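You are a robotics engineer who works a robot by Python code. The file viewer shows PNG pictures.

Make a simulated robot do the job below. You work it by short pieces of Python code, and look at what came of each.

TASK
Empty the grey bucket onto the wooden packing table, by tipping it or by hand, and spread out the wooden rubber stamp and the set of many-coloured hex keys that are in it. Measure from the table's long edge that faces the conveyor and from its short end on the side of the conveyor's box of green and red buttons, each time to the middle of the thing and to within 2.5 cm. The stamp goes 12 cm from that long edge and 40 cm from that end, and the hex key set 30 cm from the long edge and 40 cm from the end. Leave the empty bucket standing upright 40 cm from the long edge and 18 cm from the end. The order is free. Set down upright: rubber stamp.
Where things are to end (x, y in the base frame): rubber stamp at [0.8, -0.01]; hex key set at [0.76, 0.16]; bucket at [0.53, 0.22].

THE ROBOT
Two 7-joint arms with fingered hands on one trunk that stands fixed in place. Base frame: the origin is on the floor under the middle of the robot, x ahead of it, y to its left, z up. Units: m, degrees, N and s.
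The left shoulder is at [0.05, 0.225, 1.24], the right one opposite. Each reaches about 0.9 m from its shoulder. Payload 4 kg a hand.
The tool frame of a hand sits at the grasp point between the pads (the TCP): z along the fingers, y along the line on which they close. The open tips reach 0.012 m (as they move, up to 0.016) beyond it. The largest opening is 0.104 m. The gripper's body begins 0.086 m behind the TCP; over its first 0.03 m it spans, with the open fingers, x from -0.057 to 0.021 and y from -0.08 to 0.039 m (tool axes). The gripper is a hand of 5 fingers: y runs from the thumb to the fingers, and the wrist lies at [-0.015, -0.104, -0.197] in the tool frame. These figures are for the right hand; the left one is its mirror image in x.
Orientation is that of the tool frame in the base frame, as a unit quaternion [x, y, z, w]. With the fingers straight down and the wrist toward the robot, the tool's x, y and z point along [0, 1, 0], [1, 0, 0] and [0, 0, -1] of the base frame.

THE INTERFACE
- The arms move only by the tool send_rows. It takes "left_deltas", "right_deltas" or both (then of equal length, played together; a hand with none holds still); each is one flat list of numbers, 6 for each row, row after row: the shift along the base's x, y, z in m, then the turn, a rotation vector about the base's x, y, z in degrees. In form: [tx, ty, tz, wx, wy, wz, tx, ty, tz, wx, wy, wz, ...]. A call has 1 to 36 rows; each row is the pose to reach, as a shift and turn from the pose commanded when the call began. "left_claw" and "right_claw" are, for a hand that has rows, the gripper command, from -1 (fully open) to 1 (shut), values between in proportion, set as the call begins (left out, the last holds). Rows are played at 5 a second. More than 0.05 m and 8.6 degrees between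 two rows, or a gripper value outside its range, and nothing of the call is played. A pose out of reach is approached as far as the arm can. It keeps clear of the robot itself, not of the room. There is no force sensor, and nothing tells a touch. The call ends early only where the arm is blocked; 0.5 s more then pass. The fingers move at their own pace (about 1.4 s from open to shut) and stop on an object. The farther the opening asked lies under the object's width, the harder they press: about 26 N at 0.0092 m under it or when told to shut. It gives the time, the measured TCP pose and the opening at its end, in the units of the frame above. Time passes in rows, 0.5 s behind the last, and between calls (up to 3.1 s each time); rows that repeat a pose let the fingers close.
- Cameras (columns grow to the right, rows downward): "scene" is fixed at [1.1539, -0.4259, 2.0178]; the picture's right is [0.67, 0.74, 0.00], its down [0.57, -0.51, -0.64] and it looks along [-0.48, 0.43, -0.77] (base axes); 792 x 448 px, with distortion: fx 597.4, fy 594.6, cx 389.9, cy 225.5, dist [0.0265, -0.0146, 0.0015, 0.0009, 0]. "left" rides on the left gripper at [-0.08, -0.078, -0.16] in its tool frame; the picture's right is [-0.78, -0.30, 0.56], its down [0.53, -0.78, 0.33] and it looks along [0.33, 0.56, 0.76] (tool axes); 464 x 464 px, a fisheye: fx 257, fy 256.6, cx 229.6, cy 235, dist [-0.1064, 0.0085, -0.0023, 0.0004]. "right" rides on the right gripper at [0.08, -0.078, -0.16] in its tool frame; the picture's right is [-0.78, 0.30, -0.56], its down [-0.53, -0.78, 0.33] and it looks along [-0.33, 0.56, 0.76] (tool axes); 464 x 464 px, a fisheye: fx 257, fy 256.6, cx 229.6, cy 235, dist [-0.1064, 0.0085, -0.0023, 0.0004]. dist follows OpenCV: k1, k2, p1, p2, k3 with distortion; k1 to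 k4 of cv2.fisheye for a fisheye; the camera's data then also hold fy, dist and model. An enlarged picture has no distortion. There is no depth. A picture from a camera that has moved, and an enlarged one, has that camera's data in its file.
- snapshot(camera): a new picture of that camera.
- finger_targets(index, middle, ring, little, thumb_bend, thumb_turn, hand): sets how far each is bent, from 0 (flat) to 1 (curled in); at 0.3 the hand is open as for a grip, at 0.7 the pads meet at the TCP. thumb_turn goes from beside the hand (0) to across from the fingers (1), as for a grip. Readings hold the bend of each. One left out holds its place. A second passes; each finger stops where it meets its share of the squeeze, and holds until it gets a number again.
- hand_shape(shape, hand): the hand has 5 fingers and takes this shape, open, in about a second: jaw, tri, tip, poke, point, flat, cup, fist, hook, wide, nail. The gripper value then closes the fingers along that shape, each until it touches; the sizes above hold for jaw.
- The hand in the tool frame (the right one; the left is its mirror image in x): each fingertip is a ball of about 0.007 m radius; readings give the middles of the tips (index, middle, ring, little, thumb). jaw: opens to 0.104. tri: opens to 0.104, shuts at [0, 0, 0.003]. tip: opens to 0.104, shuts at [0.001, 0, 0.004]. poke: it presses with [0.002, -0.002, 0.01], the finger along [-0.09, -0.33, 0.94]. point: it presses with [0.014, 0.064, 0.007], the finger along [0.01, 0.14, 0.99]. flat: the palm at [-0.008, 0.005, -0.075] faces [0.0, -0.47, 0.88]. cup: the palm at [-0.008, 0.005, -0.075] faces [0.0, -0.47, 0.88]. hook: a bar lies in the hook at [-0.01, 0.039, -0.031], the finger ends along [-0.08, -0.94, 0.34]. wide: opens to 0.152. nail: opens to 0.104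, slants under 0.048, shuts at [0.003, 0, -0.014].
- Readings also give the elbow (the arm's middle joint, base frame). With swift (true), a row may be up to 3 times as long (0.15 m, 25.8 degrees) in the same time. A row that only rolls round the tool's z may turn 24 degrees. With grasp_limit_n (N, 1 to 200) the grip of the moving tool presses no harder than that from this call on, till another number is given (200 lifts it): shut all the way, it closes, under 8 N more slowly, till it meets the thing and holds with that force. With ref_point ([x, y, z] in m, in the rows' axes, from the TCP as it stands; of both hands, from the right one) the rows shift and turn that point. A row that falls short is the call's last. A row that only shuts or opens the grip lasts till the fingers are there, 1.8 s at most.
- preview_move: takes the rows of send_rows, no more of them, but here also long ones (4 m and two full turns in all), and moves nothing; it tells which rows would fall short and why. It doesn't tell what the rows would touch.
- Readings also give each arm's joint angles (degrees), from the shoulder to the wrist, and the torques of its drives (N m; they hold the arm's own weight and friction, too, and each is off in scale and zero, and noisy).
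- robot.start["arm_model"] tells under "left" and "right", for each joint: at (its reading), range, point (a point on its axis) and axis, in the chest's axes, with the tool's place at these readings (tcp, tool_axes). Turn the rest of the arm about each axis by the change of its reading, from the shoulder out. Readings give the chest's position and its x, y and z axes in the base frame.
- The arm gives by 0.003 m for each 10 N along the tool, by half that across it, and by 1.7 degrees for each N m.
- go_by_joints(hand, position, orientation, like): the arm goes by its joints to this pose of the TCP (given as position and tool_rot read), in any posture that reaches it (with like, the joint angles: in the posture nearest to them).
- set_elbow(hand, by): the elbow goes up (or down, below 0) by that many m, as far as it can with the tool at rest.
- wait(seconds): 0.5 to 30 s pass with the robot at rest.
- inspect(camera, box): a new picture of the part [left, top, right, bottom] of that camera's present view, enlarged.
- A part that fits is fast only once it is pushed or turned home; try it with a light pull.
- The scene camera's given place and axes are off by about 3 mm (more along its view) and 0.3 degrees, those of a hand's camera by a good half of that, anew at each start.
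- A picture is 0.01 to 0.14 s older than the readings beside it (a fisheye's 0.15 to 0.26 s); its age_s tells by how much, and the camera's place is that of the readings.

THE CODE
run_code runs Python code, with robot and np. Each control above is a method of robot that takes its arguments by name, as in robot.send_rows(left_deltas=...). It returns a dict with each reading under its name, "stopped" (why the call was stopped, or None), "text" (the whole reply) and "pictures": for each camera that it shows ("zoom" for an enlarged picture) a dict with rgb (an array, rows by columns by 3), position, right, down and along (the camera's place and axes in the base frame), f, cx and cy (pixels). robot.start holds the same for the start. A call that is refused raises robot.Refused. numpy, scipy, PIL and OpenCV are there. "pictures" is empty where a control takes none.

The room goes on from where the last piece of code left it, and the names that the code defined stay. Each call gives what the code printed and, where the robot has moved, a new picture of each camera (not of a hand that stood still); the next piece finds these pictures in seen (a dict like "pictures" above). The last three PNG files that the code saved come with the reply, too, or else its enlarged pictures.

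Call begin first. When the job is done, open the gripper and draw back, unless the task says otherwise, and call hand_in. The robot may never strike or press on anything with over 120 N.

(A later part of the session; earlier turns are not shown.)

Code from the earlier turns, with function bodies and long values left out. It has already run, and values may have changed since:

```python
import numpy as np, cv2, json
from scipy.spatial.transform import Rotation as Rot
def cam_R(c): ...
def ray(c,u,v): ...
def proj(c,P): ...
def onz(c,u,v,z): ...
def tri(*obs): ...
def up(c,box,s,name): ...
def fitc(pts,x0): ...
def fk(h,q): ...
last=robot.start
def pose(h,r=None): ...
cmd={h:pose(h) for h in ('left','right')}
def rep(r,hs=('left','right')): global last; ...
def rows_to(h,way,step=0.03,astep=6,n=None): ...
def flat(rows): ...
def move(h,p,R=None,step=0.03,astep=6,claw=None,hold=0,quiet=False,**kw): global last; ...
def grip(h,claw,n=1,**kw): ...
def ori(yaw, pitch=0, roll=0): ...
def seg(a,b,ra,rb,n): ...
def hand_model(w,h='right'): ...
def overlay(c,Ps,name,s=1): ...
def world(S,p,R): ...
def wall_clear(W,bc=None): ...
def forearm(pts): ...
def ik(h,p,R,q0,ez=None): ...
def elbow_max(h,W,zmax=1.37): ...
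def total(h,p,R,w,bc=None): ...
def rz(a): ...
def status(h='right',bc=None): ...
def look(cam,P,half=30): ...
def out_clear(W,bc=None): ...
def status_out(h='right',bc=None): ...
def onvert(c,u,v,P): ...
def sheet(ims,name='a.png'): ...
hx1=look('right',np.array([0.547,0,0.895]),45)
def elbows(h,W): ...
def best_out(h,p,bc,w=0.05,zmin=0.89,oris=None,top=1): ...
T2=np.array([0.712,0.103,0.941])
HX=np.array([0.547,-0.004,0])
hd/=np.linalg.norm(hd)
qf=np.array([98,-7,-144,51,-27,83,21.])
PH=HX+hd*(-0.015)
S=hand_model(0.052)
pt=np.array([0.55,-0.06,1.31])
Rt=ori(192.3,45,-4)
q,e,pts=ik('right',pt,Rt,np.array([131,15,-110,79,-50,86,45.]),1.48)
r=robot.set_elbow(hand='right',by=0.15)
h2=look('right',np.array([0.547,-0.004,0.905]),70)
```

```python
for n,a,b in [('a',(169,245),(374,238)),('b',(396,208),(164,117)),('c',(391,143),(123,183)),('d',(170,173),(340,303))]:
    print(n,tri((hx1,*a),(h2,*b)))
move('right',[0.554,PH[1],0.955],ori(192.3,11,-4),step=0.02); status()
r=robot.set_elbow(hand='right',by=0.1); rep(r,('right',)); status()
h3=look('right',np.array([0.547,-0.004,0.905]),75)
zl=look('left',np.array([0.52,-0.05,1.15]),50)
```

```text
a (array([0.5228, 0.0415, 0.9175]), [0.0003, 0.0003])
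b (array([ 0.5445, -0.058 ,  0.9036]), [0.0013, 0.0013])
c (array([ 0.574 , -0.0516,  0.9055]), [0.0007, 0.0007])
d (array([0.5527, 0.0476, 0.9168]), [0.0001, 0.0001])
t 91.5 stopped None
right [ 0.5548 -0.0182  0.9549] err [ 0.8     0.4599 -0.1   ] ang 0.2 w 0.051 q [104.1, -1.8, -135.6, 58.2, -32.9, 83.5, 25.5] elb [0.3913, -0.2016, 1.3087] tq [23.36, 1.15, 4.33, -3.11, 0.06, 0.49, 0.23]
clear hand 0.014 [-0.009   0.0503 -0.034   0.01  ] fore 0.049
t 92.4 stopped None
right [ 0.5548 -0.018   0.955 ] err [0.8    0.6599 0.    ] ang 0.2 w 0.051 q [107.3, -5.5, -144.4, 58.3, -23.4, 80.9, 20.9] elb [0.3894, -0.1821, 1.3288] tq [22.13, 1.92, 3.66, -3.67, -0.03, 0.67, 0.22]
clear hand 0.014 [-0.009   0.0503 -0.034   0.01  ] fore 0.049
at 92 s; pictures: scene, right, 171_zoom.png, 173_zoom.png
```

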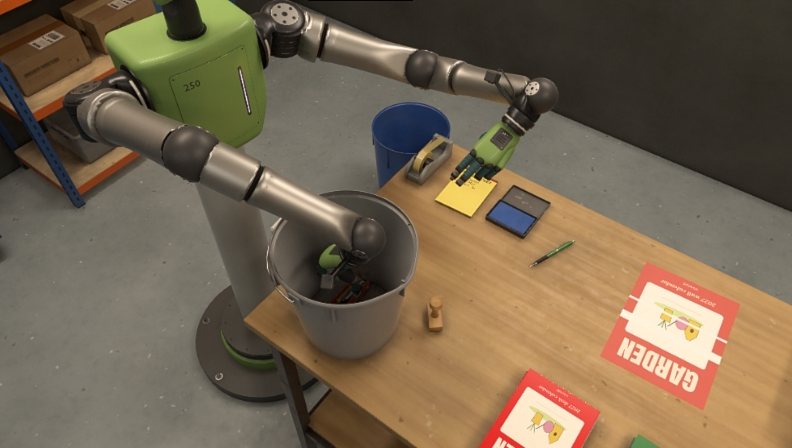

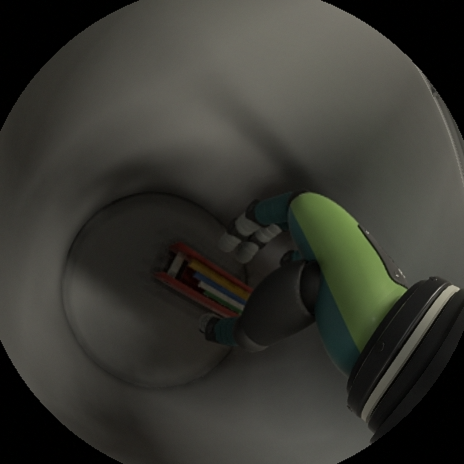

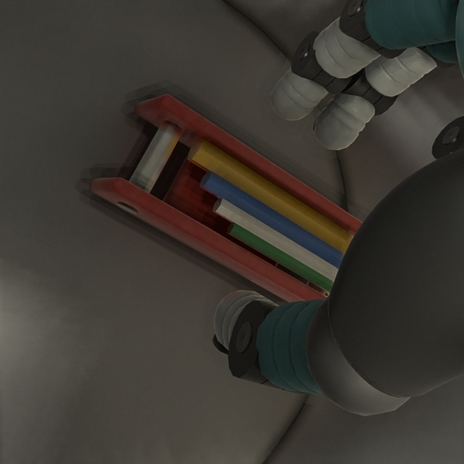

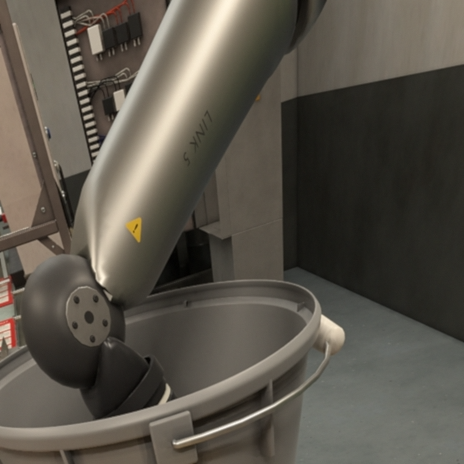

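```python
RH=ori(192.3,8,-4)
move('right',[0.551,-0.016,0.928],RH,step=0.012); status()
r=robot.set_elbow(hand='right',by=0.05); rep(r,('right',)); status()
h4=look('right',np.array([0.547,-0.004,0.905]),75)
move('right',[0.551,-0.016,0.907],RH,step=0.008); status()
h5=look('right',np.array([0.547,-0.004,0.905]),75)
zl=look('left',np.array([0.52,-0.05,1.15]),50)
```

```text
t 93.4 stopped None
right [ 0.5512 -0.0162  0.9282] err [ 0.2 -0.2  0.2] ang 0.1 w 0.051 q [101.1, -5.8, -141.3, 52.8, -27.3, 84.8, 21.6] elb [0.3962, -0.1777, 1.2917] tq [22.78, 0.57, 3.83, -3.38, -0.02, 0.68, 0.09]
clear hand 0.010 [-0.009   0.0503 -0.034   0.01  ] fore 0.033
t 94.1 stopped None
right [ 0.551  -0.0162  0.9283] err [ 0.  -0.2  0.3] ang 0.2 w 0.051 q [102.6, -7.6, -146.0, 53.0, -22.3, 83.6, 19.3] elb [0.3909, -0.1673, 1.2984] tq [22.35, 1.44, 3.45, -3.46, -0.03, 0.64, 0.18]
clear hand 0.010 [-0.009   0.0503 -0.034   0.01  ] fore 0.035
t 95.2 stopped None
right [ 0.5504 -0.0153  0.9061] err [-0.6  0.7 -0.9] ang 0.3 w 0.051 q [98.9, -6.6, -142.6, 51.2, -27.1, 83.5, 20.7] elb [0.3973, -0.1718, 1.2788] tq [22.66, 0.69, 3.58, -3.47, 0.04, 0.55, 0.15]
clear hand 0.007 [-0.009   0.0503 -0.034   0.01  ] fore 0.018
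at 95 s; pictures: scene, right, 178_zoom.png, 181_zoom.png, 183_zoom.png
```

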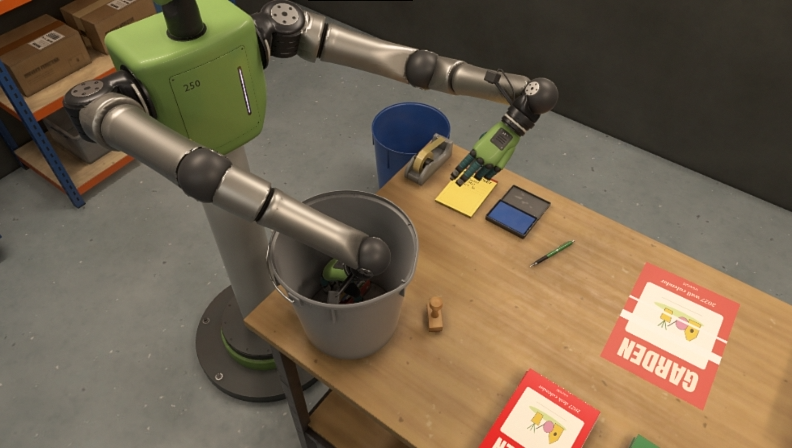

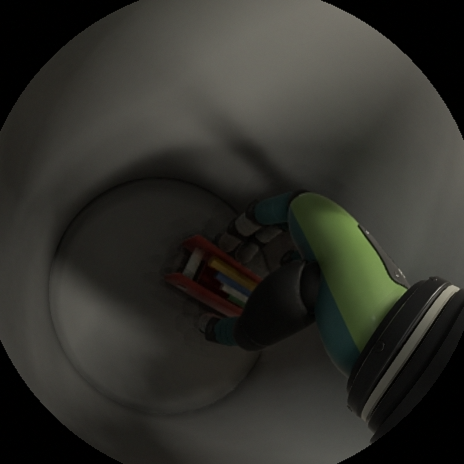

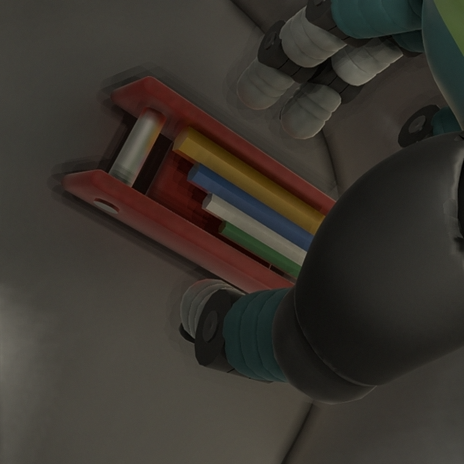

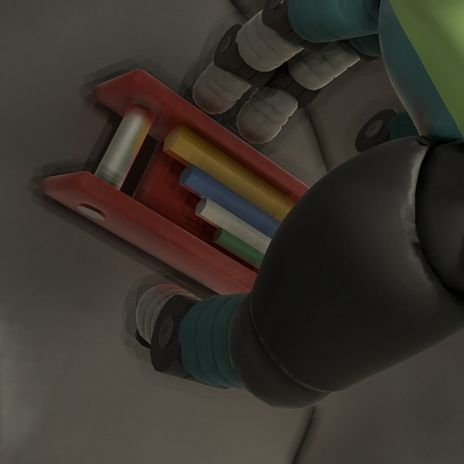

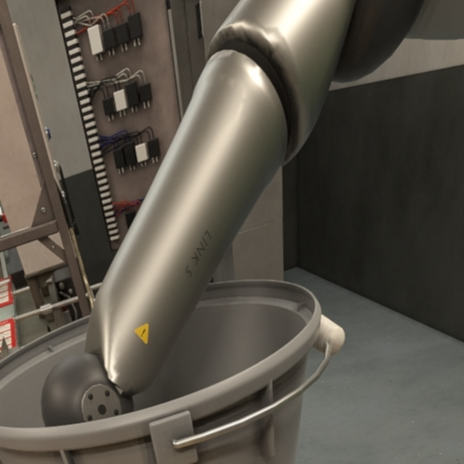

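```python
print(tri((h4,152,77),(h5,139,71),(h3,170,95),(h2,180,109)),tri((h4,100,171),(h5,84,173),(h3,121,178),(h2,133,178)))
move('right',[0.5505,-0.013,0.905],RH,step=0.008); status()
grip('right',0.25,grasp_limit_n=6)
grip('right',1.0,n=3,grasp_limit_n=20)
h6=robot.inspect(camera='right',box=[150,200,300,350])['pictures']['zoom']
```

```text
(array([ 0.5411, -0.0548,  0.9124]), [0.0004, 0.001, 0.0014, 0.0018]) (array([ 0.5726, -0.0494,  0.9147]), [0.0002, 0.0011, 0.0015, 0.0024])
t 95.7 stopped None
right [ 0.5516 -0.0125  0.904 ] err [ 1.1  0.5 -1. ] ang 0.3 w 0.051 q [97.9, -6.4, -140.9, 50.6, -29.0, 84.0, 21.6] elb [0.3939, -0.1731, 1.2734] tq [23.22, 0.25, 3.73, -3.32, 0.06, 0.65, 0.14]
clear hand 0.007 [-0.009   0.0503 -0.034   0.01  ] fore 0.015
t 96.8 stopped None
right [ 0.5513 -0.0126  0.9041] err [ 0.8  0.4 -0.9] ang 0.3 w 0.0365 q [98.0, -6.4, -141.0, 50.7, -28.9, 84.0, 21.6] elb [0.3921, -0.1753, 1.2752] tq [22.97, 1.11, 3.5, -3.29, 0.06, 0.55, 0.16]
bend [0.56, 0.56, 0.96, 0.97, 0.56, 1.0] tips [[0.0087, 0.026, 0.0043], [-0.0084, 0.0261, 0.0046], [-0.0243, -0.007, -0.0563], [-0.0354, -0.0077, -0.0623], [-0.0001, -0.0263, 0.0028]]
t 98.2 stopped None
right [ 0.5512 -0.0127  0.9041] err [ 0.7  0.3 -0.9] ang 0.3 w 0.0303 q [98.0, -6.4, -141.0, 50.7, -28.9, 84.0, 21.6] elb [0.3921, -0.1753, 1.2752] tq [23.05, 0.93, 4.39, -2.64, 0.09, 0.62, 0.17]
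bend [0.58, 0.58, 1.0, 1.0, 0.59, 1.0] tips [[0.0074, 0.0235, 0.0031], [-0.0076, 0.0233, 0.0038], [-0.0242, -0.0075, -0.0628], [-0.0364, -0.007, -0.0679], [0.0002, -0.0232, 0.0027]]
at 98 s; pictures: scene, right, 188_zoom.png
```

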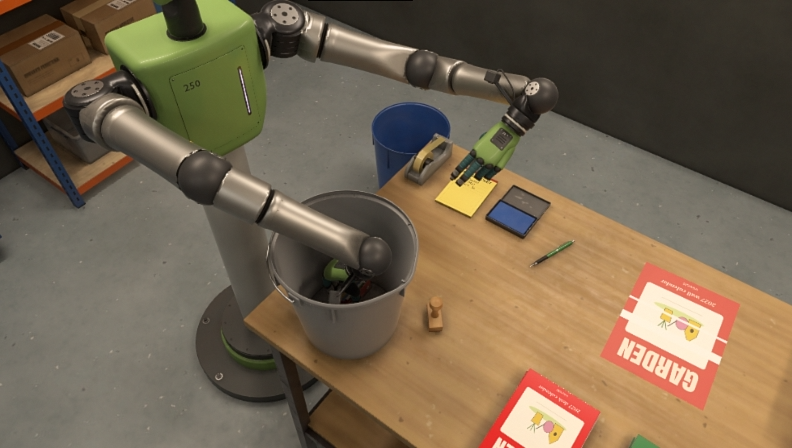

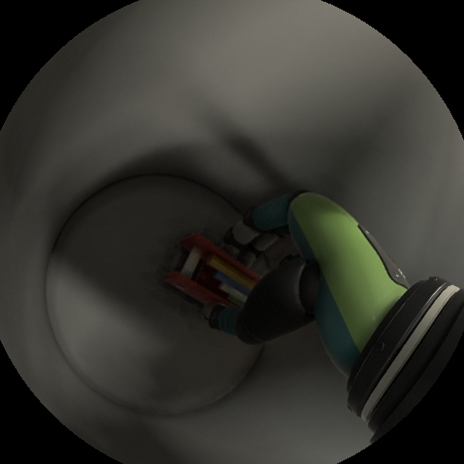

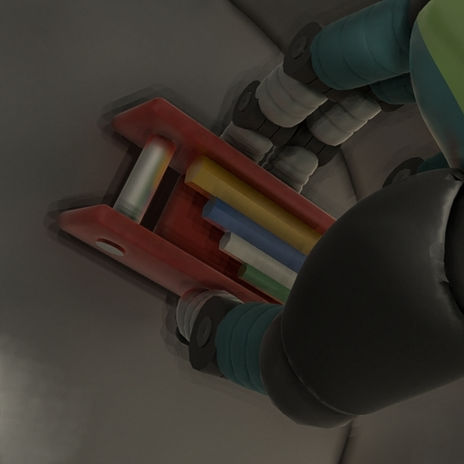

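```python
PGH=pose('right')
move('right',[0.556,-0.018,0.945],RH,step=0.008); status()
h7=robot.inspect(camera='right',box=[150,200,300,350])['pictures']['zoom']
sheet([h6['rgb'],h7['rgb']])
```

```text
t 99.8 stopped None
right [ 0.5562 -0.0174  0.9445] err [ 0.2  0.6 -0.5] ang 0.3 w 0.0302 q [98.5, -1.5, -129.0, 52.4, -39.0, 89.8, 26.5] elb [0.3974, -0.1987, 1.2795] tq [24.31, 0.54, 5.03, -3.11, 0.17, 0.84, 0.13]
clear hand 0.017 [ 0.085 -0.086 -0.172  0.02 ] fore 0.034
at 100 s; pictures: scene, right, a.png
```

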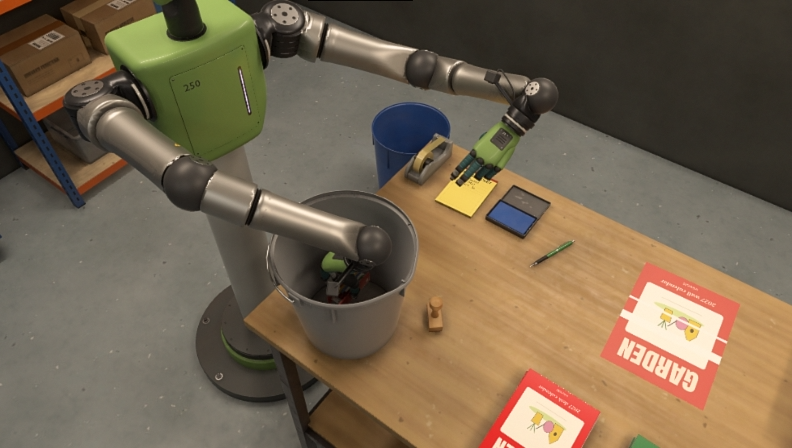

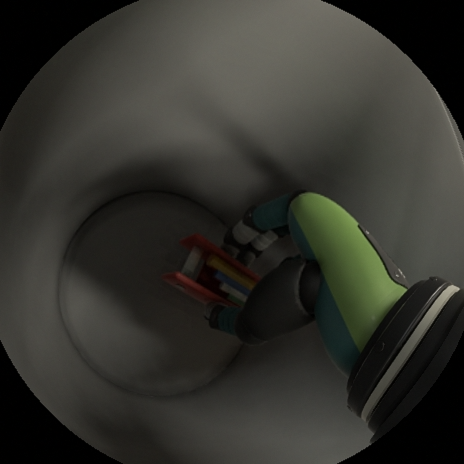

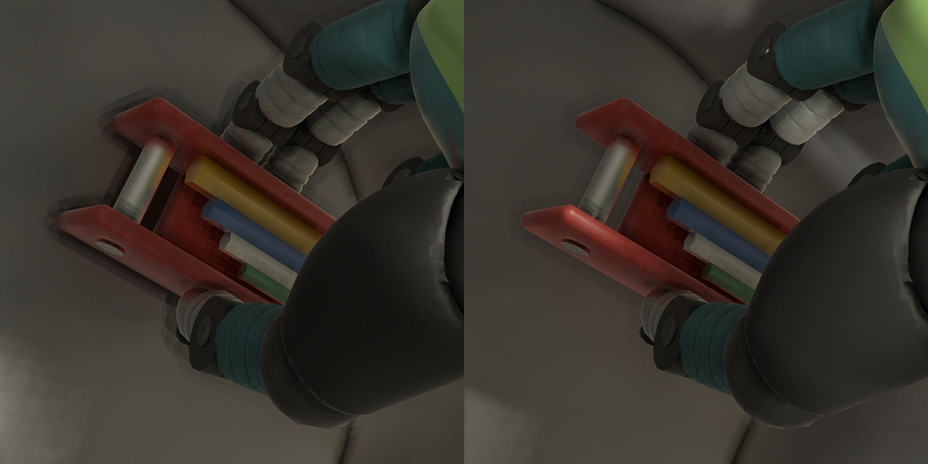

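```python
for z,pitch,x in [(1.02,17,0.562),(1.10,25,0.565),(1.22,35,0.565)]:
    r=move('right',[x,-0.02,z],ori(192.3,pitch,-4),step=0.02,astep=3,quiet=True); status()
    if r['stopped']: break
rep(last,('right',))
for T in ([0.46,0.22],[0.48,0.24],[0.45,0.19]):
    for yaw in (-80,-60,-40,-20,0):
        p=np.array(T+[0.899]); R=ori(yaw,8,-4); o=[]
        for ez in (1.17,1.27):
            q,e,pts=ik('right',p,R,np.array([95,-10,-110,80,-110,70,-40.]),ez)
            o+=[q.round(0),round(e,3),out_clear(forearm(pts)).min().round(3)]
        print(T,yaw,out_clear(world(hand_model(0.055),p,R)).min().round(3),*o)
```

```text
clear hand 0.027 [-0.043  0.018 -0.074  0.015] fore 0.088
clear hand 0.032 [-0.043  0.018 -0.074  0.015] fore 0.155
clear hand 0.083 [-0.009   0.0442 -0.034   0.01  ] fore 0.253
t 104.1 stopped None
right [ 0.5644 -0.0205  1.2196] err [-0.6 -0.5 -0.4] ang 0.3 w 0.0294 q [125.8, 13.1, -111.3, 74.9, -49.4, 87.9, 42.5] elb [0.3361, -0.2867, 1.4369] tq [21.05, 1.85, 6.37, -2.91, -0.07, 0.12, 0.04]
[0.46, 0.22] -80 0.1 [  73.  -20.  -90.   60. -114.  106.  -22.] 0.059 0.005 [  73.  -20.  -90.   60. -114.  106.  -22.] 0.059 0.005
[0.46, 0.22] -60 0.101 [  71.  -20.  -90.   63. -124.  106.  -40.] 0.046 0.011 [  71.  -20.  -90.   63. -124.  106.  -40.] 0.046 0.011
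[0.46, 0.22] -40 0.104 [  70.  -20.  -90.   65. -132.  104.  -58.] 0.027 0.015 [  70.  -20.  -91.   65. -132.  103.  -58.] 0.027 0.015
[0.46, 0.22] -20 0.1 [  70.  -20.  -91.   67. -136.   99.  -76.] 0.004 0.018 [  72.  -20.  -93.   67. -133.   98.  -74.] 0.004 0.016
[0.46, 0.22] 0 0.1 [  78.  -17. -101.   73. -128.   85.  -86.] 0.0 0.013 [  90.  -20. -113.   73. -113.   75.  -80.] 0.0 0.037
[0.48, 0.24] -80 0.11 [  73.  -20.  -90.   58. -115.  102.  -24.] 0.082 0.002 [  73.  -20.  -90.   58. -114.  102.  -24.] 0.082 0.002
[0.48, 0.24] -60 0.111 [  72.  -20.  -90.   61. -124.  102.  -42.] 0.068 0.006 [  72.  -20.  -90.   61. -124.  101.  -42.] 0.068 0.006
[0.48, 0.24] -40 0.114 [  71.  -20.  -90.   63. -132.   99.  -60.] 0.048 0.011 [  71.  -20.  -90.   63. -132.   99.  -60.] 0.048 0.011
[0.48, 0.24] -20 0.109 [  70.  -20.  -90.   64. -137.   95.  -78.] 0.025 0.014 [  70.  -20.  -91.   64. -137.   94.  -77.] 0.025 0.013
[0.48, 0.24] 0 0.109 [  73.  -20.  -94.   64. -135.   87.  -94.] 0.001 0.012 [  75.  -20.  -97.   64. -131.   85.  -92.] 0.002 0.012
[0.45, 0.19] -80 0.08 [  72.  -20.  -90.   60. -115.  111.  -22.] 0.03 0.005 [  72.  -20.  -91.   60. -114.  111.  -22.] 0.03 0.005
[0.45, 0.19] -60 0.08 [  71.  -20.  -90.   63. -124.  110.  -40.] 0.016 0.012 [  71.  -20.  -91.   63. -123.  110.  -40.] 0.016 0.012
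[0.45, 0.19] -40 0.081 [  76.  -20.  -99.   67. -121.  103.  -53.] 0.0 0.016 [  78.  -20. -100.   67. -119.  101.  -53.] 0.001 0.017
[0.45, 0.19] -20 0.08 [  78.  -16. -101.   75. -124.   95.  -67.] 0.0 0.013 [  91.  -20. -115.   75. -107.   83.  -61.] 0.0 0.041
[0.45, 0.19] 0 0.078 [  79.  -12. -101.   81. -128.   87.  -83.] 0.0 0.008 [  97.  -18. -120.   81. -108.   69.  -73.] 0.0 0.047
at 104 s; pictures: scene, right
```

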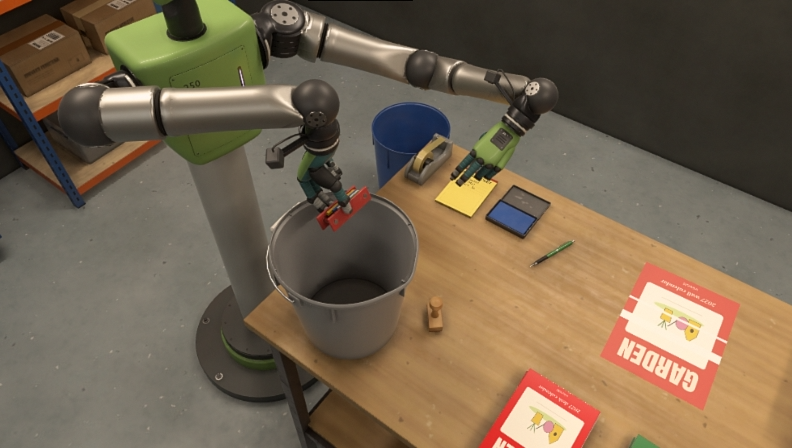

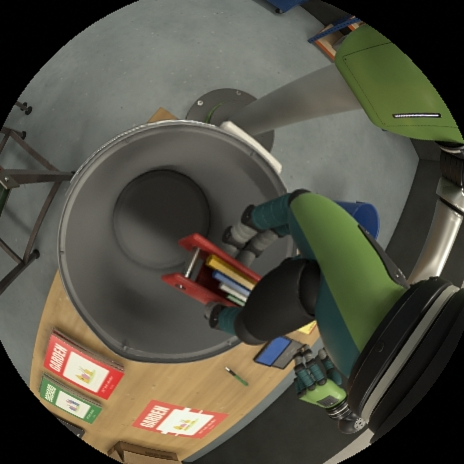

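```python
move('left',[0.60,0.47,1.10],ori(-60,-6,-15),step=0.03)
way=[([0.54,0.02,1.22],ori(240,30,-4)),([0.50,0.06,1.22],ori(300,25,-4)),([0.46,0.14,1.22],ori(365,20,-4))]
rows,end=rows_to('right',way,step=0.03,astep=7)
print(len(rows),robot.preview_move(right_deltas=flat(rows))['text'][:300])
q=np.array(last['right_joint angles'])
for p,R in way:
    q,e,pts=ik('right',np.array(p),R,q,1.40); print(q.round(0),e,pts[3])
```

```text
t 105.5 stopped None
left [0.6014 0.4701 1.1007] err [1.4 0.1 0.7] ang 0.3 w 0.0578 q [78.5, 45.6, -36.3, 31.7, 92.8, -106.6, -64.3] elb [0.3004, 0.4703, 1.2012] tq [15.09, 1.88, 3.39, 4.36, 0.47, 0.4, 0.02]
26 every row is in reach
right fingertips at the last pose, as now bent (base frame): [[0.479, 0.151, 1.208], [0.481, 0.133, 1.209], [0.481, 0.121, 1.285], [0.481, 0.11, 1.291], [0.437, 0.138, 1.225]]
[118.  10. -98.  71. -59. 103.   1.] 1.0621187702309115e-07 [ 0.3596 -0.2633  1.4   ]
[117.   4. -94.  73. -70. 107. -53.] 1.1580964423975853e-07 [ 0.3619 -0.2294  1.4   ]
[ 117.   -4.  -89.   76.  -81.   95. -106.] 1.0855342998305191e-07 [ 0.359  -0.1824  1.4   ]
at 105 s; pictures: scene, left
```

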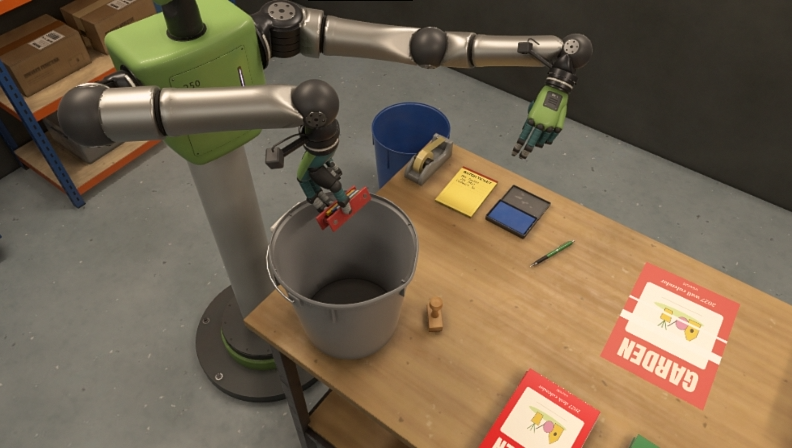

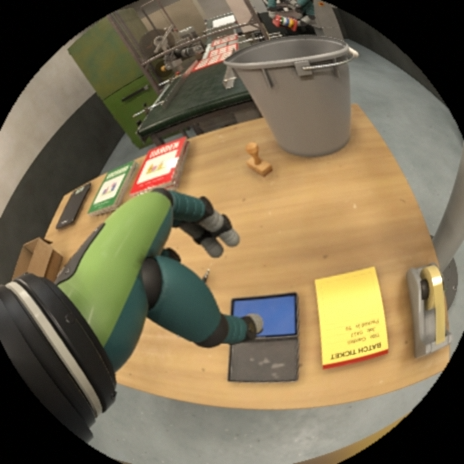

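```python
for p,R in way:
    r=move('right',p,R,step=0.025,astep=5,quiet=True)
    if r['stopped']: break
rep(last,('right',))
RT=ori(3,8,-4)
move('right',[0.45,0.19,1.18],ori(3,16,-4),step=0.02,quiet=True); status_out()
move('right',[0.45,0.19,1.05],RT,step=0.02); status_out()
r=robot.set_elbow(hand='right',by=0.08); rep(r,('right',)); status_out()
move('right',[0.45,0.19,0.96],RT,step=0.025); status_out()
h7=robot.inspect(camera='right',box=[150,200,300,350])['pictures']['zoom']
g2=look('left',pose('right')[0],35)
sheet([h6['rgb'],h7['rgb'],g2['rgb']])
```

```text
t 114.0 stopped None
right [0.4606 0.1407 1.2195] err [ 0.6  0.7 -0.5] ang 0.3 w 0.0298 q [118.7, -3.8, -91.1, 75.3, -78.8, 93.4, -107.2] elb [0.3571, -0.1826, 1.4067] tq [19.56, 5.28, 7.09, -2.82, -0.45, 0.01, 0.07]
clear hand 0.077 [-0.047  0.018 -0.028  0.01 ] fore 0.214
t 116.9 stopped None
right [0.4494 0.1903 1.0494] err [-0.6  0.3 -0.6] ang 0.1 w 0.0297 q [98.0, -10.1, -94.1, 86.5, -110.6, 90.5, -86.9] elb [0.3885, -0.1437, 1.2863] tq [19.69, 1.96, 7.45, -1.0, -0.65, 0.16, 0.2]
clear hand 0.037 [-0.043  0.018 -0.074  0.015] fore 0.098
t 117.9 stopped None
right [0.4495 0.1906 1.0496] err [-0.5  0.6 -0.4] ang 0.1 w 0.0297 q [112.8, -13.0, -107.8, 86.4, -95.1, 75.2, -83.5] elb [0.3635, -0.1276, 1.3654] tq [18.47, 4.43, 6.87, -2.7, -0.61, 0.3, 0.18]
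clear hand 0.037 [-0.043  0.018 -0.074  0.015] fore 0.137
t 119.1 stopped None
right [0.4502 0.1899 0.9593] err [ 0.2 -0.1 -0.7] ang 0.1 w 0.0295 q [94.3, -12.1, -105.7, 85.2, -113.4, 80.7, -81.5] elb [0.3908, -0.1336, 1.2586] tq [19.09, 0.32, 7.19, -1.2, -0.69, 0.23, 0.2]
clear hand 0.053 [-0.0416  0.0023 -0.086   0.0155] fore 0.053
at 119 s; pictures: scene, right, a.png
```

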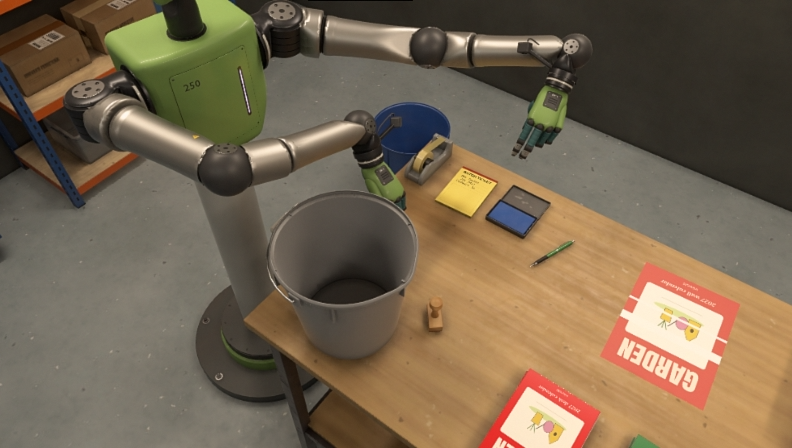

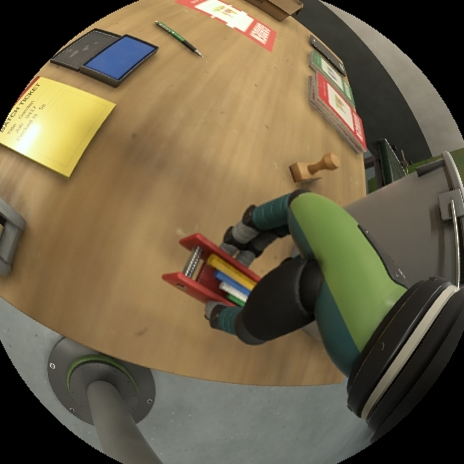

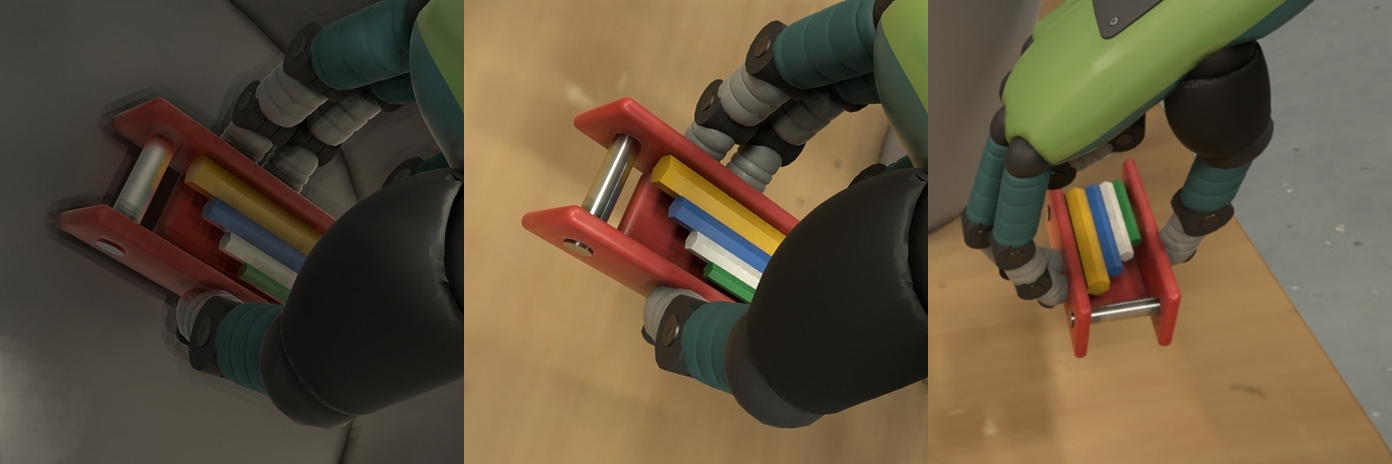

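```python
r=robot.set_elbow(hand='right',by=0.08); rep(r,('right',)); status_out()
move('right',[0.45,0.19,0.912],RT,step=0.016); status_out()
r=robot.set_elbow(hand='right',by=0.04); rep(r,('right',)); status_out()
A=[];B=[]
for z in (0.904,0.901,0.8985):
    move('right',[0.45,0.19,z],step=0.008); status_out()
    A.append(robot.inspect(camera='right',box=[150,200,300,350])['pictures']['zoom']['rgb'])
    B.append(look('left',np.array([0.45,0.2,0.895]),22)['rgb'])
sheet(A,'a.png'); sheet(B,'b.png')
```

```text
t 120.1 stopped None
right [0.4501 0.1897 0.9595] err [ 0.1 -0.3 -0.5] ang 0.2 w 0.0296 q [108.6, -17.8, -119.2, 85.3, -98.3, 65.6, -76.9] elb [0.3653, -0.1005, 1.3353] tq [18.23, 4.73, 6.28, -2.71, -0.67, 0.44, 0.07]
clear hand 0.053 [-0.0416  0.0023 -0.086   0.0155] fore 0.087
t 121.2 stopped None
right [0.4501 0.1901 0.9129] err [0.1 0.1 0.9] ang 0.1 w 0.0297 q [96.4, -16.0, -116.3, 82.9, -110.1, 71.0, -76.9] elb [0.3812, -0.1097, 1.2683] tq [19.94, 1.03, 6.76, -1.4, -0.56, 0.28, 0.19]
clear hand 0.077 [-0.043  0.018 -0.074  0.015] fore 0.046
t 122.1 stopped None
right [0.45   0.1903 0.9126] err [0.  0.3 0.6] ang 0.1 w 0.0297 q [103.0, -19.6, -122.9, 82.9, -102.9, 63.7, -74.4] elb [0.3662, -0.0899, 1.3028] tq [18.39, 3.36, 5.95, -2.29, -0.59, 0.5, 0.09]
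clear hand 0.077 [-0.043  0.018 -0.074  0.015] fore 0.062
t 122.8 stopped None
right [0.4501 0.1902 0.9032] err [ 0.1  0.2 -0.8] ang 0.2 w 0.0297 q [99.7, -18.6, -121.3, 82.4, -106.2, 65.9, -74.9] elb [0.3717, -0.095, 1.2845] tq [19.32, 2.35, 6.15, -1.85, -0.6, 0.32, 0.18]
clear hand 0.078 [-0.043  0.018 -0.074  0.015] fore 0.053
t 123.4 stopped None
right [0.4493 0.1903 0.9012] err [-0.7  0.3  0.2] ang 0.2 w 0.0298 q [98.1, -17.9, -120.1, 82.2, -107.9, 67.4, -75.3] elb [0.3741, -0.1012, 1.2766] tq [18.92, 2.07, 6.3, -1.5, -0.51, 0.44, 0.16]
clear hand 0.079 [-0.043  0.018 -0.074  0.015] fore 0.048
t 124.0 stopped None
right [0.4503 0.1907 0.9013] err [0.3 0.7 2.8] ang 0.2 w 0.0298 q [96.9, -17.4, -119.1, 82.1, -109.3, 68.6, -75.6] elb [0.3773, -0.1038, 1.2728] tq [16.45, 0.69, 5.49, -1.34, -0.5, -0.06, 0.22]
clear hand 0.079 [-0.043  0.018 -0.074  0.015] fore 0.045
at 124 s; pictures: scene, right, a.png, b.png
```

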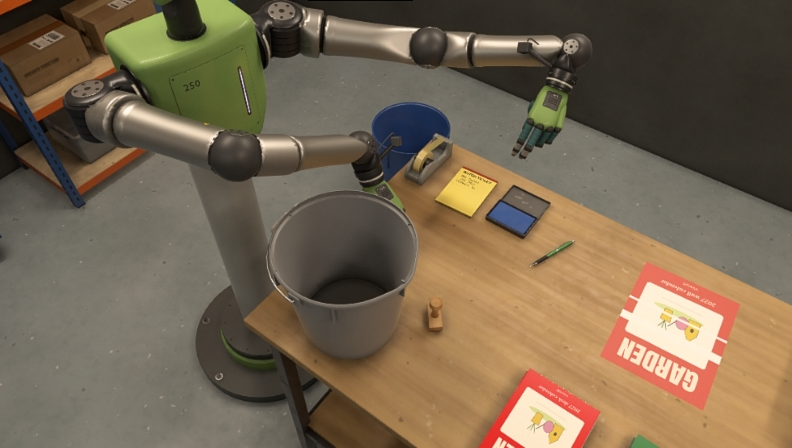

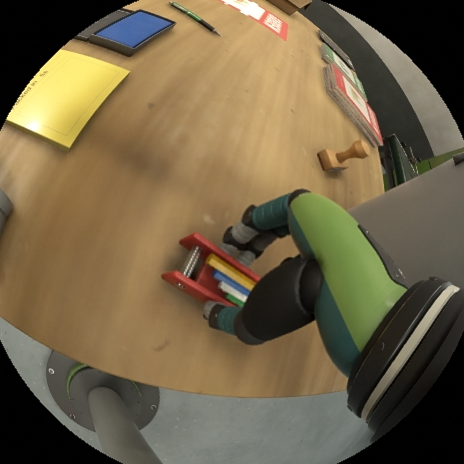

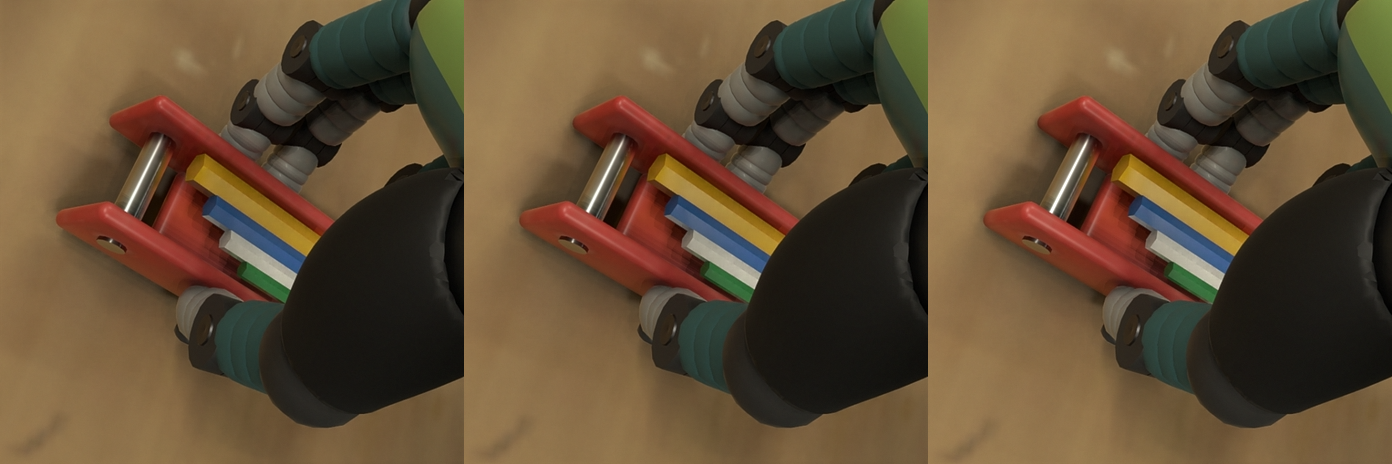

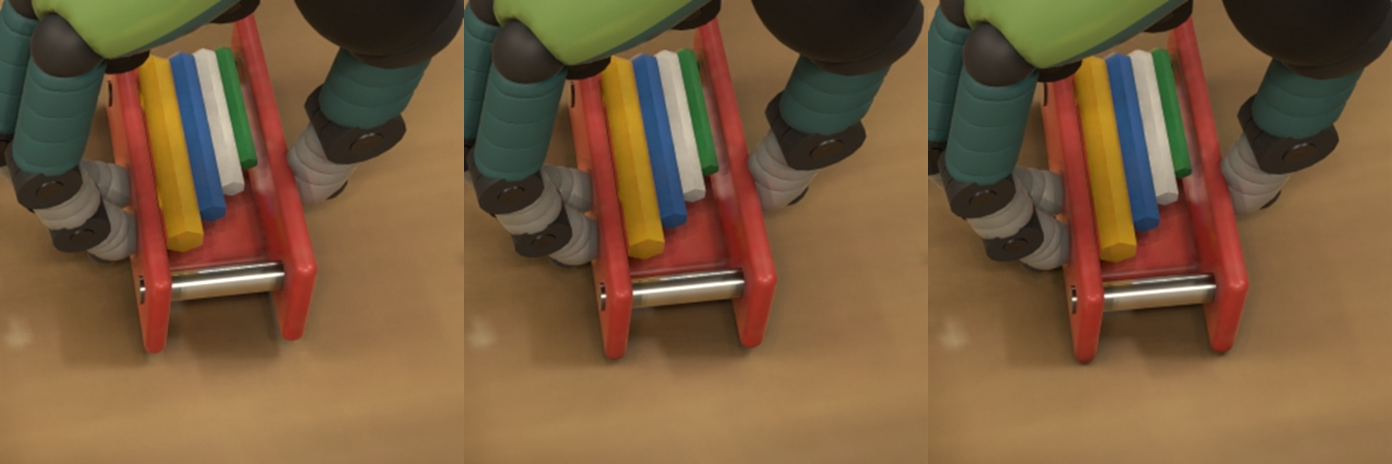

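```python
move('right',[0.45,0.19,0.901],quiet=True)
grip('right',0.25); grip('right',-0.1)
move('right',[0.447,0.193,0.96],step=0.02); status_out()
h8=look('right',np.array([0.45,0.18,0.9]),70)
move('right',[0.44,0.195,1.10],step=0.03,quiet=True); status_out()
move('right',[0.44,0.19,1.22],ori(3,18,-4),step=0.03,quiet=True); status_out()
move('right',[0.56,-0.18,1.24],ori(3,18,0),step=0.04); status_out()
g2=look('left',np.array([0.45,0.18,0.9]),30)
```

```text
t 125.7 stopped None
right [0.4498 0.1906 0.9014] err [-0.2  0.6  0.4] ang 0.1 w 0.0373 q [96.1, -16.8, -118.1, 82.3, -110.1, 69.5, -76.0] elb [0.3833, -0.1053, 1.2673] tq [18.36, 1.24, 6.07, -1.48, -0.54, 0.34, 0.14]
bend [0.55, 0.55, 0.99, 1.0, 0.56, 1.0] tips [[0.0097, 0.0258, 0.0043], [-0.0091, 0.0273, 0.0035], [-0.0249, -0.0065, -0.0613], [-0.0369, -0.0072, -0.0669], [-0.0001, -0.0281, 0.0032]]
t 126.5 stopped None
right [0.4498 0.1906 0.9014] err [-0.2  0.6  0.4] ang 0.1 w 0.0562 q [96.1, -16.8, -118.1, 82.3, -110.1, 69.5, -76.0] elb [0.3833, -0.1053, 1.2673] tq [18.25, 1.15, 6.15, -1.21, -0.55, 0.35, 0.15]
bend [0.48, 0.48, 0.95, 0.96, 0.48, 1.0] tips [[0.0099, 0.0355, 0.0037], [-0.0099, 0.0348, 0.0044], [-0.0256, -0.0063, -0.0557], [-0.0369, -0.0082, -0.0621], [-0.0001, -0.0361, 0.0032]]
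t 127.6 stopped None
right [0.4459 0.1921 0.9601] err [-1.1 -0.9  0.1] ang 0.1 w 0.0561 q [93.2, -12.3, -104.5, 85.2, -114.5, 82.1, -81.6] elb [0.3868, -0.131, 1.2549] tq [18.9, -0.02, 6.79, -1.18, -0.54, 0.2, 0.16]
clear hand 0.056 [-0.0416  0.0023 -0.086   0.0155] fore 0.052
clear hand 0.049 [-0.047  0.018 -0.028  0.01 ] fore 0.123
clear hand 0.108 [-0.0081  0.0356  0.004   0.0075] fore 0.227
t 132.8 stopped None
right [ 0.56  -0.18   1.239] err [ 0.  0. -1.] ang 0.4 w 0.0562 q [114.2, 38.8, -88.8, 86.7, -85.4, 94.0, -134.8] elb [0.3084, -0.4282, 1.3575] tq [19.26, -2.71, 6.69, -1.27, -0.43, -0.15, 0.19]
clear hand 0.071 [0.009  0.0356 0.004  0.0075] fore 0.267
at 133 s; pictures: scene, right, 232_zoom.png, 237_zoom.png
```

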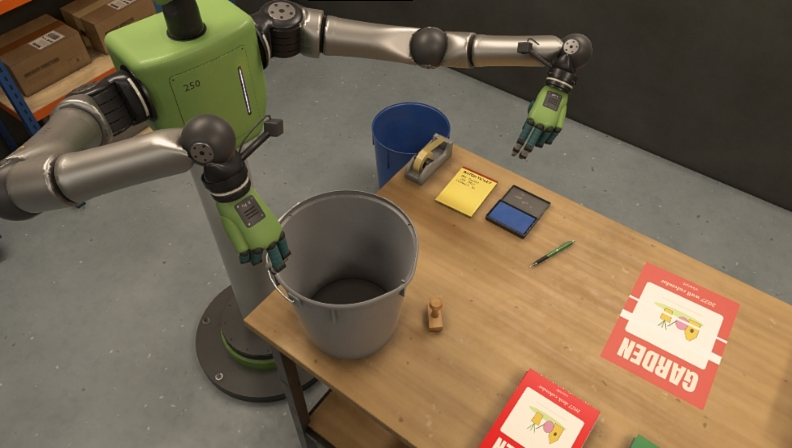

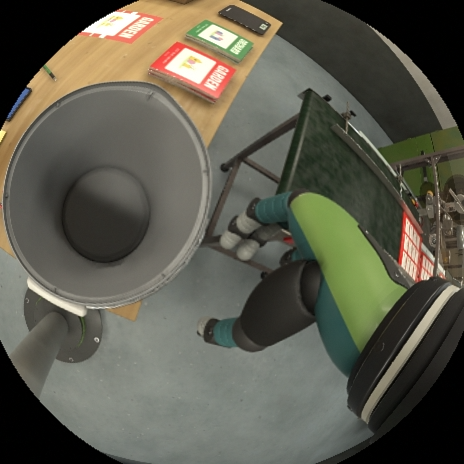

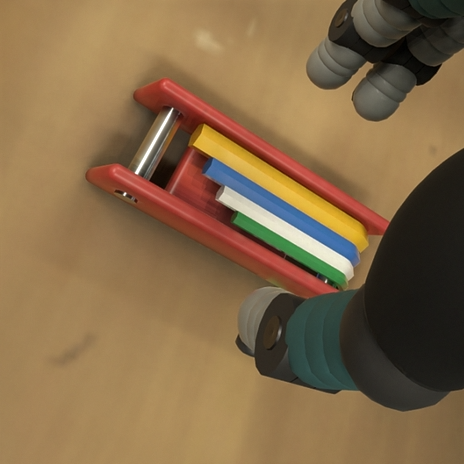

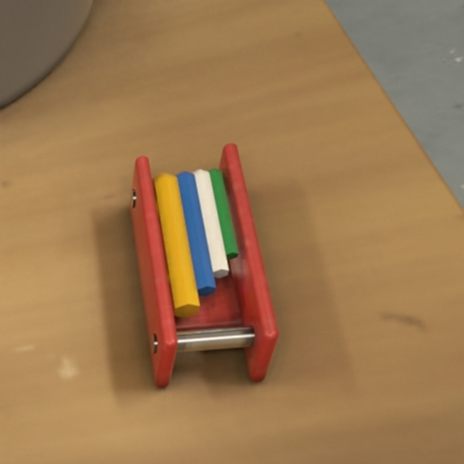

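```python
print(tri((h8,165,82),(g2,170,341)),tri((h8,116,168),(g2,272,333)))
cs=[onz(g2,u,v,0.911) for u,v in [(170,341),(272,333),(231,148),(142,160)]]
print(np.array(cs)); HT=np.mean(cs,0); ax=(cs[0]+cs[1]-cs[2]-cs[3])/2; print(HT,np.degrees(np.arctan2(ax[1],ax[0])),np.linalg.norm(ax))
g4=look('scene',T2,40)
HF=np.array([0.765,0.160,0.901])
ST2=np.array(seg([0.712,0.103,0.90],[0.712,0.103,0.95],0.016,0.016,4)+seg([0.695,0.122,0.89],[0.729,0.084,0.89],0.018,0.018,4))
def pair(W,O): return (np.linalg.norm(W[:,None,:3]-O[None,:,:3],axis=2)-W[:,None,3]-O[None,:,3]).min()
S=hand_model(0.056,'left')
for roll in (0,-8,-15):
  for pitch in (0,-5):
    for yaw in (-20,-30,-40):
        R=ori(yaw,pitch,roll); W=world(S,HF,R)
        q,e,pts=ik('left',HF,R,np.array([70,20,-50,50,90,-70,0.]),1.13)
        d=rz(yaw)@np.array([0,1,0]); Hs=np.array(seg(HF-d*0.04,HF+d*0.04,0.02,0.02,5))
        print(yaw,pitch,roll,'bucket',out_clear(W).min().round(3),'stamp',pair(W,ST2).round(3),pair(Hs,ST2).round(3),'low',(W[:,2]-W[:,3]).min().round(3),q.round(0),round(e,4),out_clear(forearm(pts)).min().round(3))
```

```text
(array([0.4627, 0.2317, 0.9123]), [0.0008, 0.0008]) (array([0.4318, 0.2304, 0.9128]), [0.0005, 0.0005])
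[[0.463  0.2299 0.911 ]
 [0.4317 0.2285 0.911 ]
 [0.4365 0.1286 0.911 ]
 [0.4677 0.1296 0.911 ]]
[0.4497 0.1792 0.911 ] 92.70398839184595 0.10022028716020276
-20 0 0 bucket -0.016 stamp 0.037 0.006 low 0.89 [ 70.  21. -71.  48.  64. -49.   6.] 0.0 0.055
-30 0 0 bucket -0.007 stamp 0.043 0.003 low 0.89 [ 70.  19. -68.  43.  73. -50. -12.] 0.0 0.072
-40 0 0 bucket 0.011 stamp 0.047 0.002 low 0.89 [ 70.  16. -62.  35.  79. -53. -32.] 0.0 0.084
-20 -5 0 bucket -0.01 stamp 0.037 0.006 low 0.887 [ 69.  24. -75.  54.  63. -42.  12.] 0.0 0.056
-30 -5 0 bucket 0.001 stamp 0.043 0.003 low 0.887 [ 69.  23. -73.  49.  77. -42. -10.] 0.0 0.076
-40 -5 0 bucket 0.019 stamp 0.046 0.002 low 0.887 [ 70.  21. -69.  41.  88. -46. -31.] 0.0 0.094
-20 0 -8 bucket 0.001 stamp 0.037 0.006 low 0.888 [ 70.  20. -68.  43.  76. -48.  -1.] 0.0 0.081
-30 0 -8 bucket 0.016 stamp 0.043 0.003 low 0.888 [ 70.  17. -61.  34.  81. -53. -22.] 0.0 0.092
-40 0 -8 bucket 0.033 stamp 0.048 0.002 low 0.888 [ 70.   4.  -9.  16.  43. -64. -47.] 0.0001 0.08
-20 -5 -8 bucket -0.001 stamp 0.036 0.006 low 0.887 [ 69.  24. -74.  49.  77. -41.   4.] 0.0 0.082
-30 -5 -8 bucket 0.018 stamp 0.042 0.003 low 0.887 [ 69.  22. -70.  41.  89. -45. -19.] 0.0 0.1
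-40 -5 -8 bucket 0.037 stamp 0.048 0.002 low 0.887 [ 69.  16. -60.  29.  92. -53. -40.] 0.0 0.108
-20 0 -15 bucket 0.023 stamp 0.036 0.006 low 0.888 [ 70.  19. -66.  37.  86. -49.  -9.] 0.0 0.101
-30 0 -15 bucket 0.038 stamp 0.042 0.003 low 0.888 [ 69.  10. -37.  21.  70. -60. -32.] 0.0 0.097
-40 0 -15 bucket 0.054 stamp 0.048 0.002 low 0.888 [ 75.   7. -48.   7.  87. -61. -49.] 0.0144 0.09
-20 -5 -15 bucket 0.02 stamp 0.035 0.006 low 0.888 [ 69.  24. -73.  45.  89. -41.  -4.] 0.0 0.103
-30 -5 -15 bucket 0.039 stamp 0.041 0.003 low 0.888 [ 70.  19. -67.  33.  98. -48. -27.] 0.0 0.115
-40 -5 -15 bucket 0.057 stamp 0.047 0.002 low 0.888 [ 74.   8. -54.   7.  98. -59. -53.] 0.0036 0.099
at 133 s; pictures: 240_zoom.png
```

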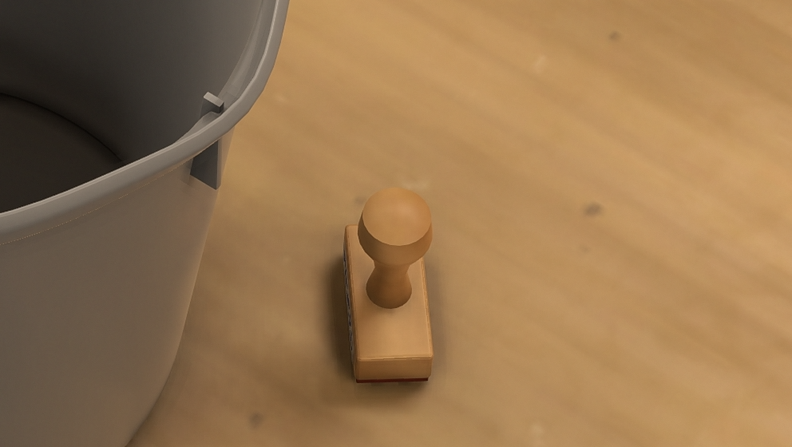

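```python
RHL=ori(2.7,-3,-10); PHL=np.array([0.4497,0.178,0.903])
print(out_clear(world(S,PHL,RHL)).min(),out_clear(world(S,PHL+[0,0,0.1],RHL)).min())
way=[([0.46,0.26,1.05],RHL),([0.4497,0.19,0.99],RHL),([0.4497,0.178,0.955],RHL),(PHL,RHL)]
rows,end=rows_to('left',way); print(robot.preview_move(left_deltas=flat(rows))['text'][:200])
for p,R in way[:3]:
    r=move('left',p,R,step=0.025); status_out('left')
    if r['stopped']: break
g1=look('left',HT,75)
print(proj(g1,cs))
```

```text
0.09191402672649134 0.0644484090617048
every row is in reach
left fingertips at the last pose, as now bent (base frame): [[0.486, 0.171, 0.903], [0.484, 0.189, 0.9], [0.438, 0.212, 0.953], [0.436, 0.225, 0.958], [0.413, 0.176, 0.899]]
t 135.4 stopped None
left [0.4576 0.2595 1.0508] err [-2.4 -0.5  0.8] ang 0.3 w 0.0578 q [40.3, 71.1, -35.3, 134.1, 54.6, -75.7, 61.4] elb [0.1455, 0.5534, 1.1532] tq [7.59, 6.03, 6.5, 0.95, -0.44, 0.61, 0.04]
clear hand 0.128 [-0.01    0.0522 -0.034   0.01  ] fore 0.237
t 136.7 stopped None
left [0.4494 0.1918 0.989 ] err [-0.3  1.8 -1. ] ang 0.3 w 0.0578 q [38.1, 58.2, -45.6, 136.5, 37.1, -81.8, 69.4] elb [0.1819, 0.5123, 1.0957] tq [8.46, 4.98, 6.3, 2.61, -0.48, 0.74, 0.07]
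clear hand 0.082 [-0.01    0.0421 -0.046   0.0103] fore 0.172
t 137.5 stopped None
left [0.4504 0.1796 0.9538] err [ 0.7  1.6 -1.2] ang 0.4 w 0.0578 q [34.4, 55.6, -48.6, 134.6, 30.4, -79.6, 70.3] elb [0.1781, 0.5046, 1.0747] tq [8.11, 4.79, 6.25, 4.2, -0.58, 0.77, 0.25]
clear hand 0.086 [-0.007  0.018 -0.074  0.015] fore 0.156
[[ 86.1392 211.731 ]
 [104.4982 292.6394]
 [365.2632 175.1024]
 [324.8947  96.3415]]
at 138 s; pictures: scene, left, 246_zoom.png
```

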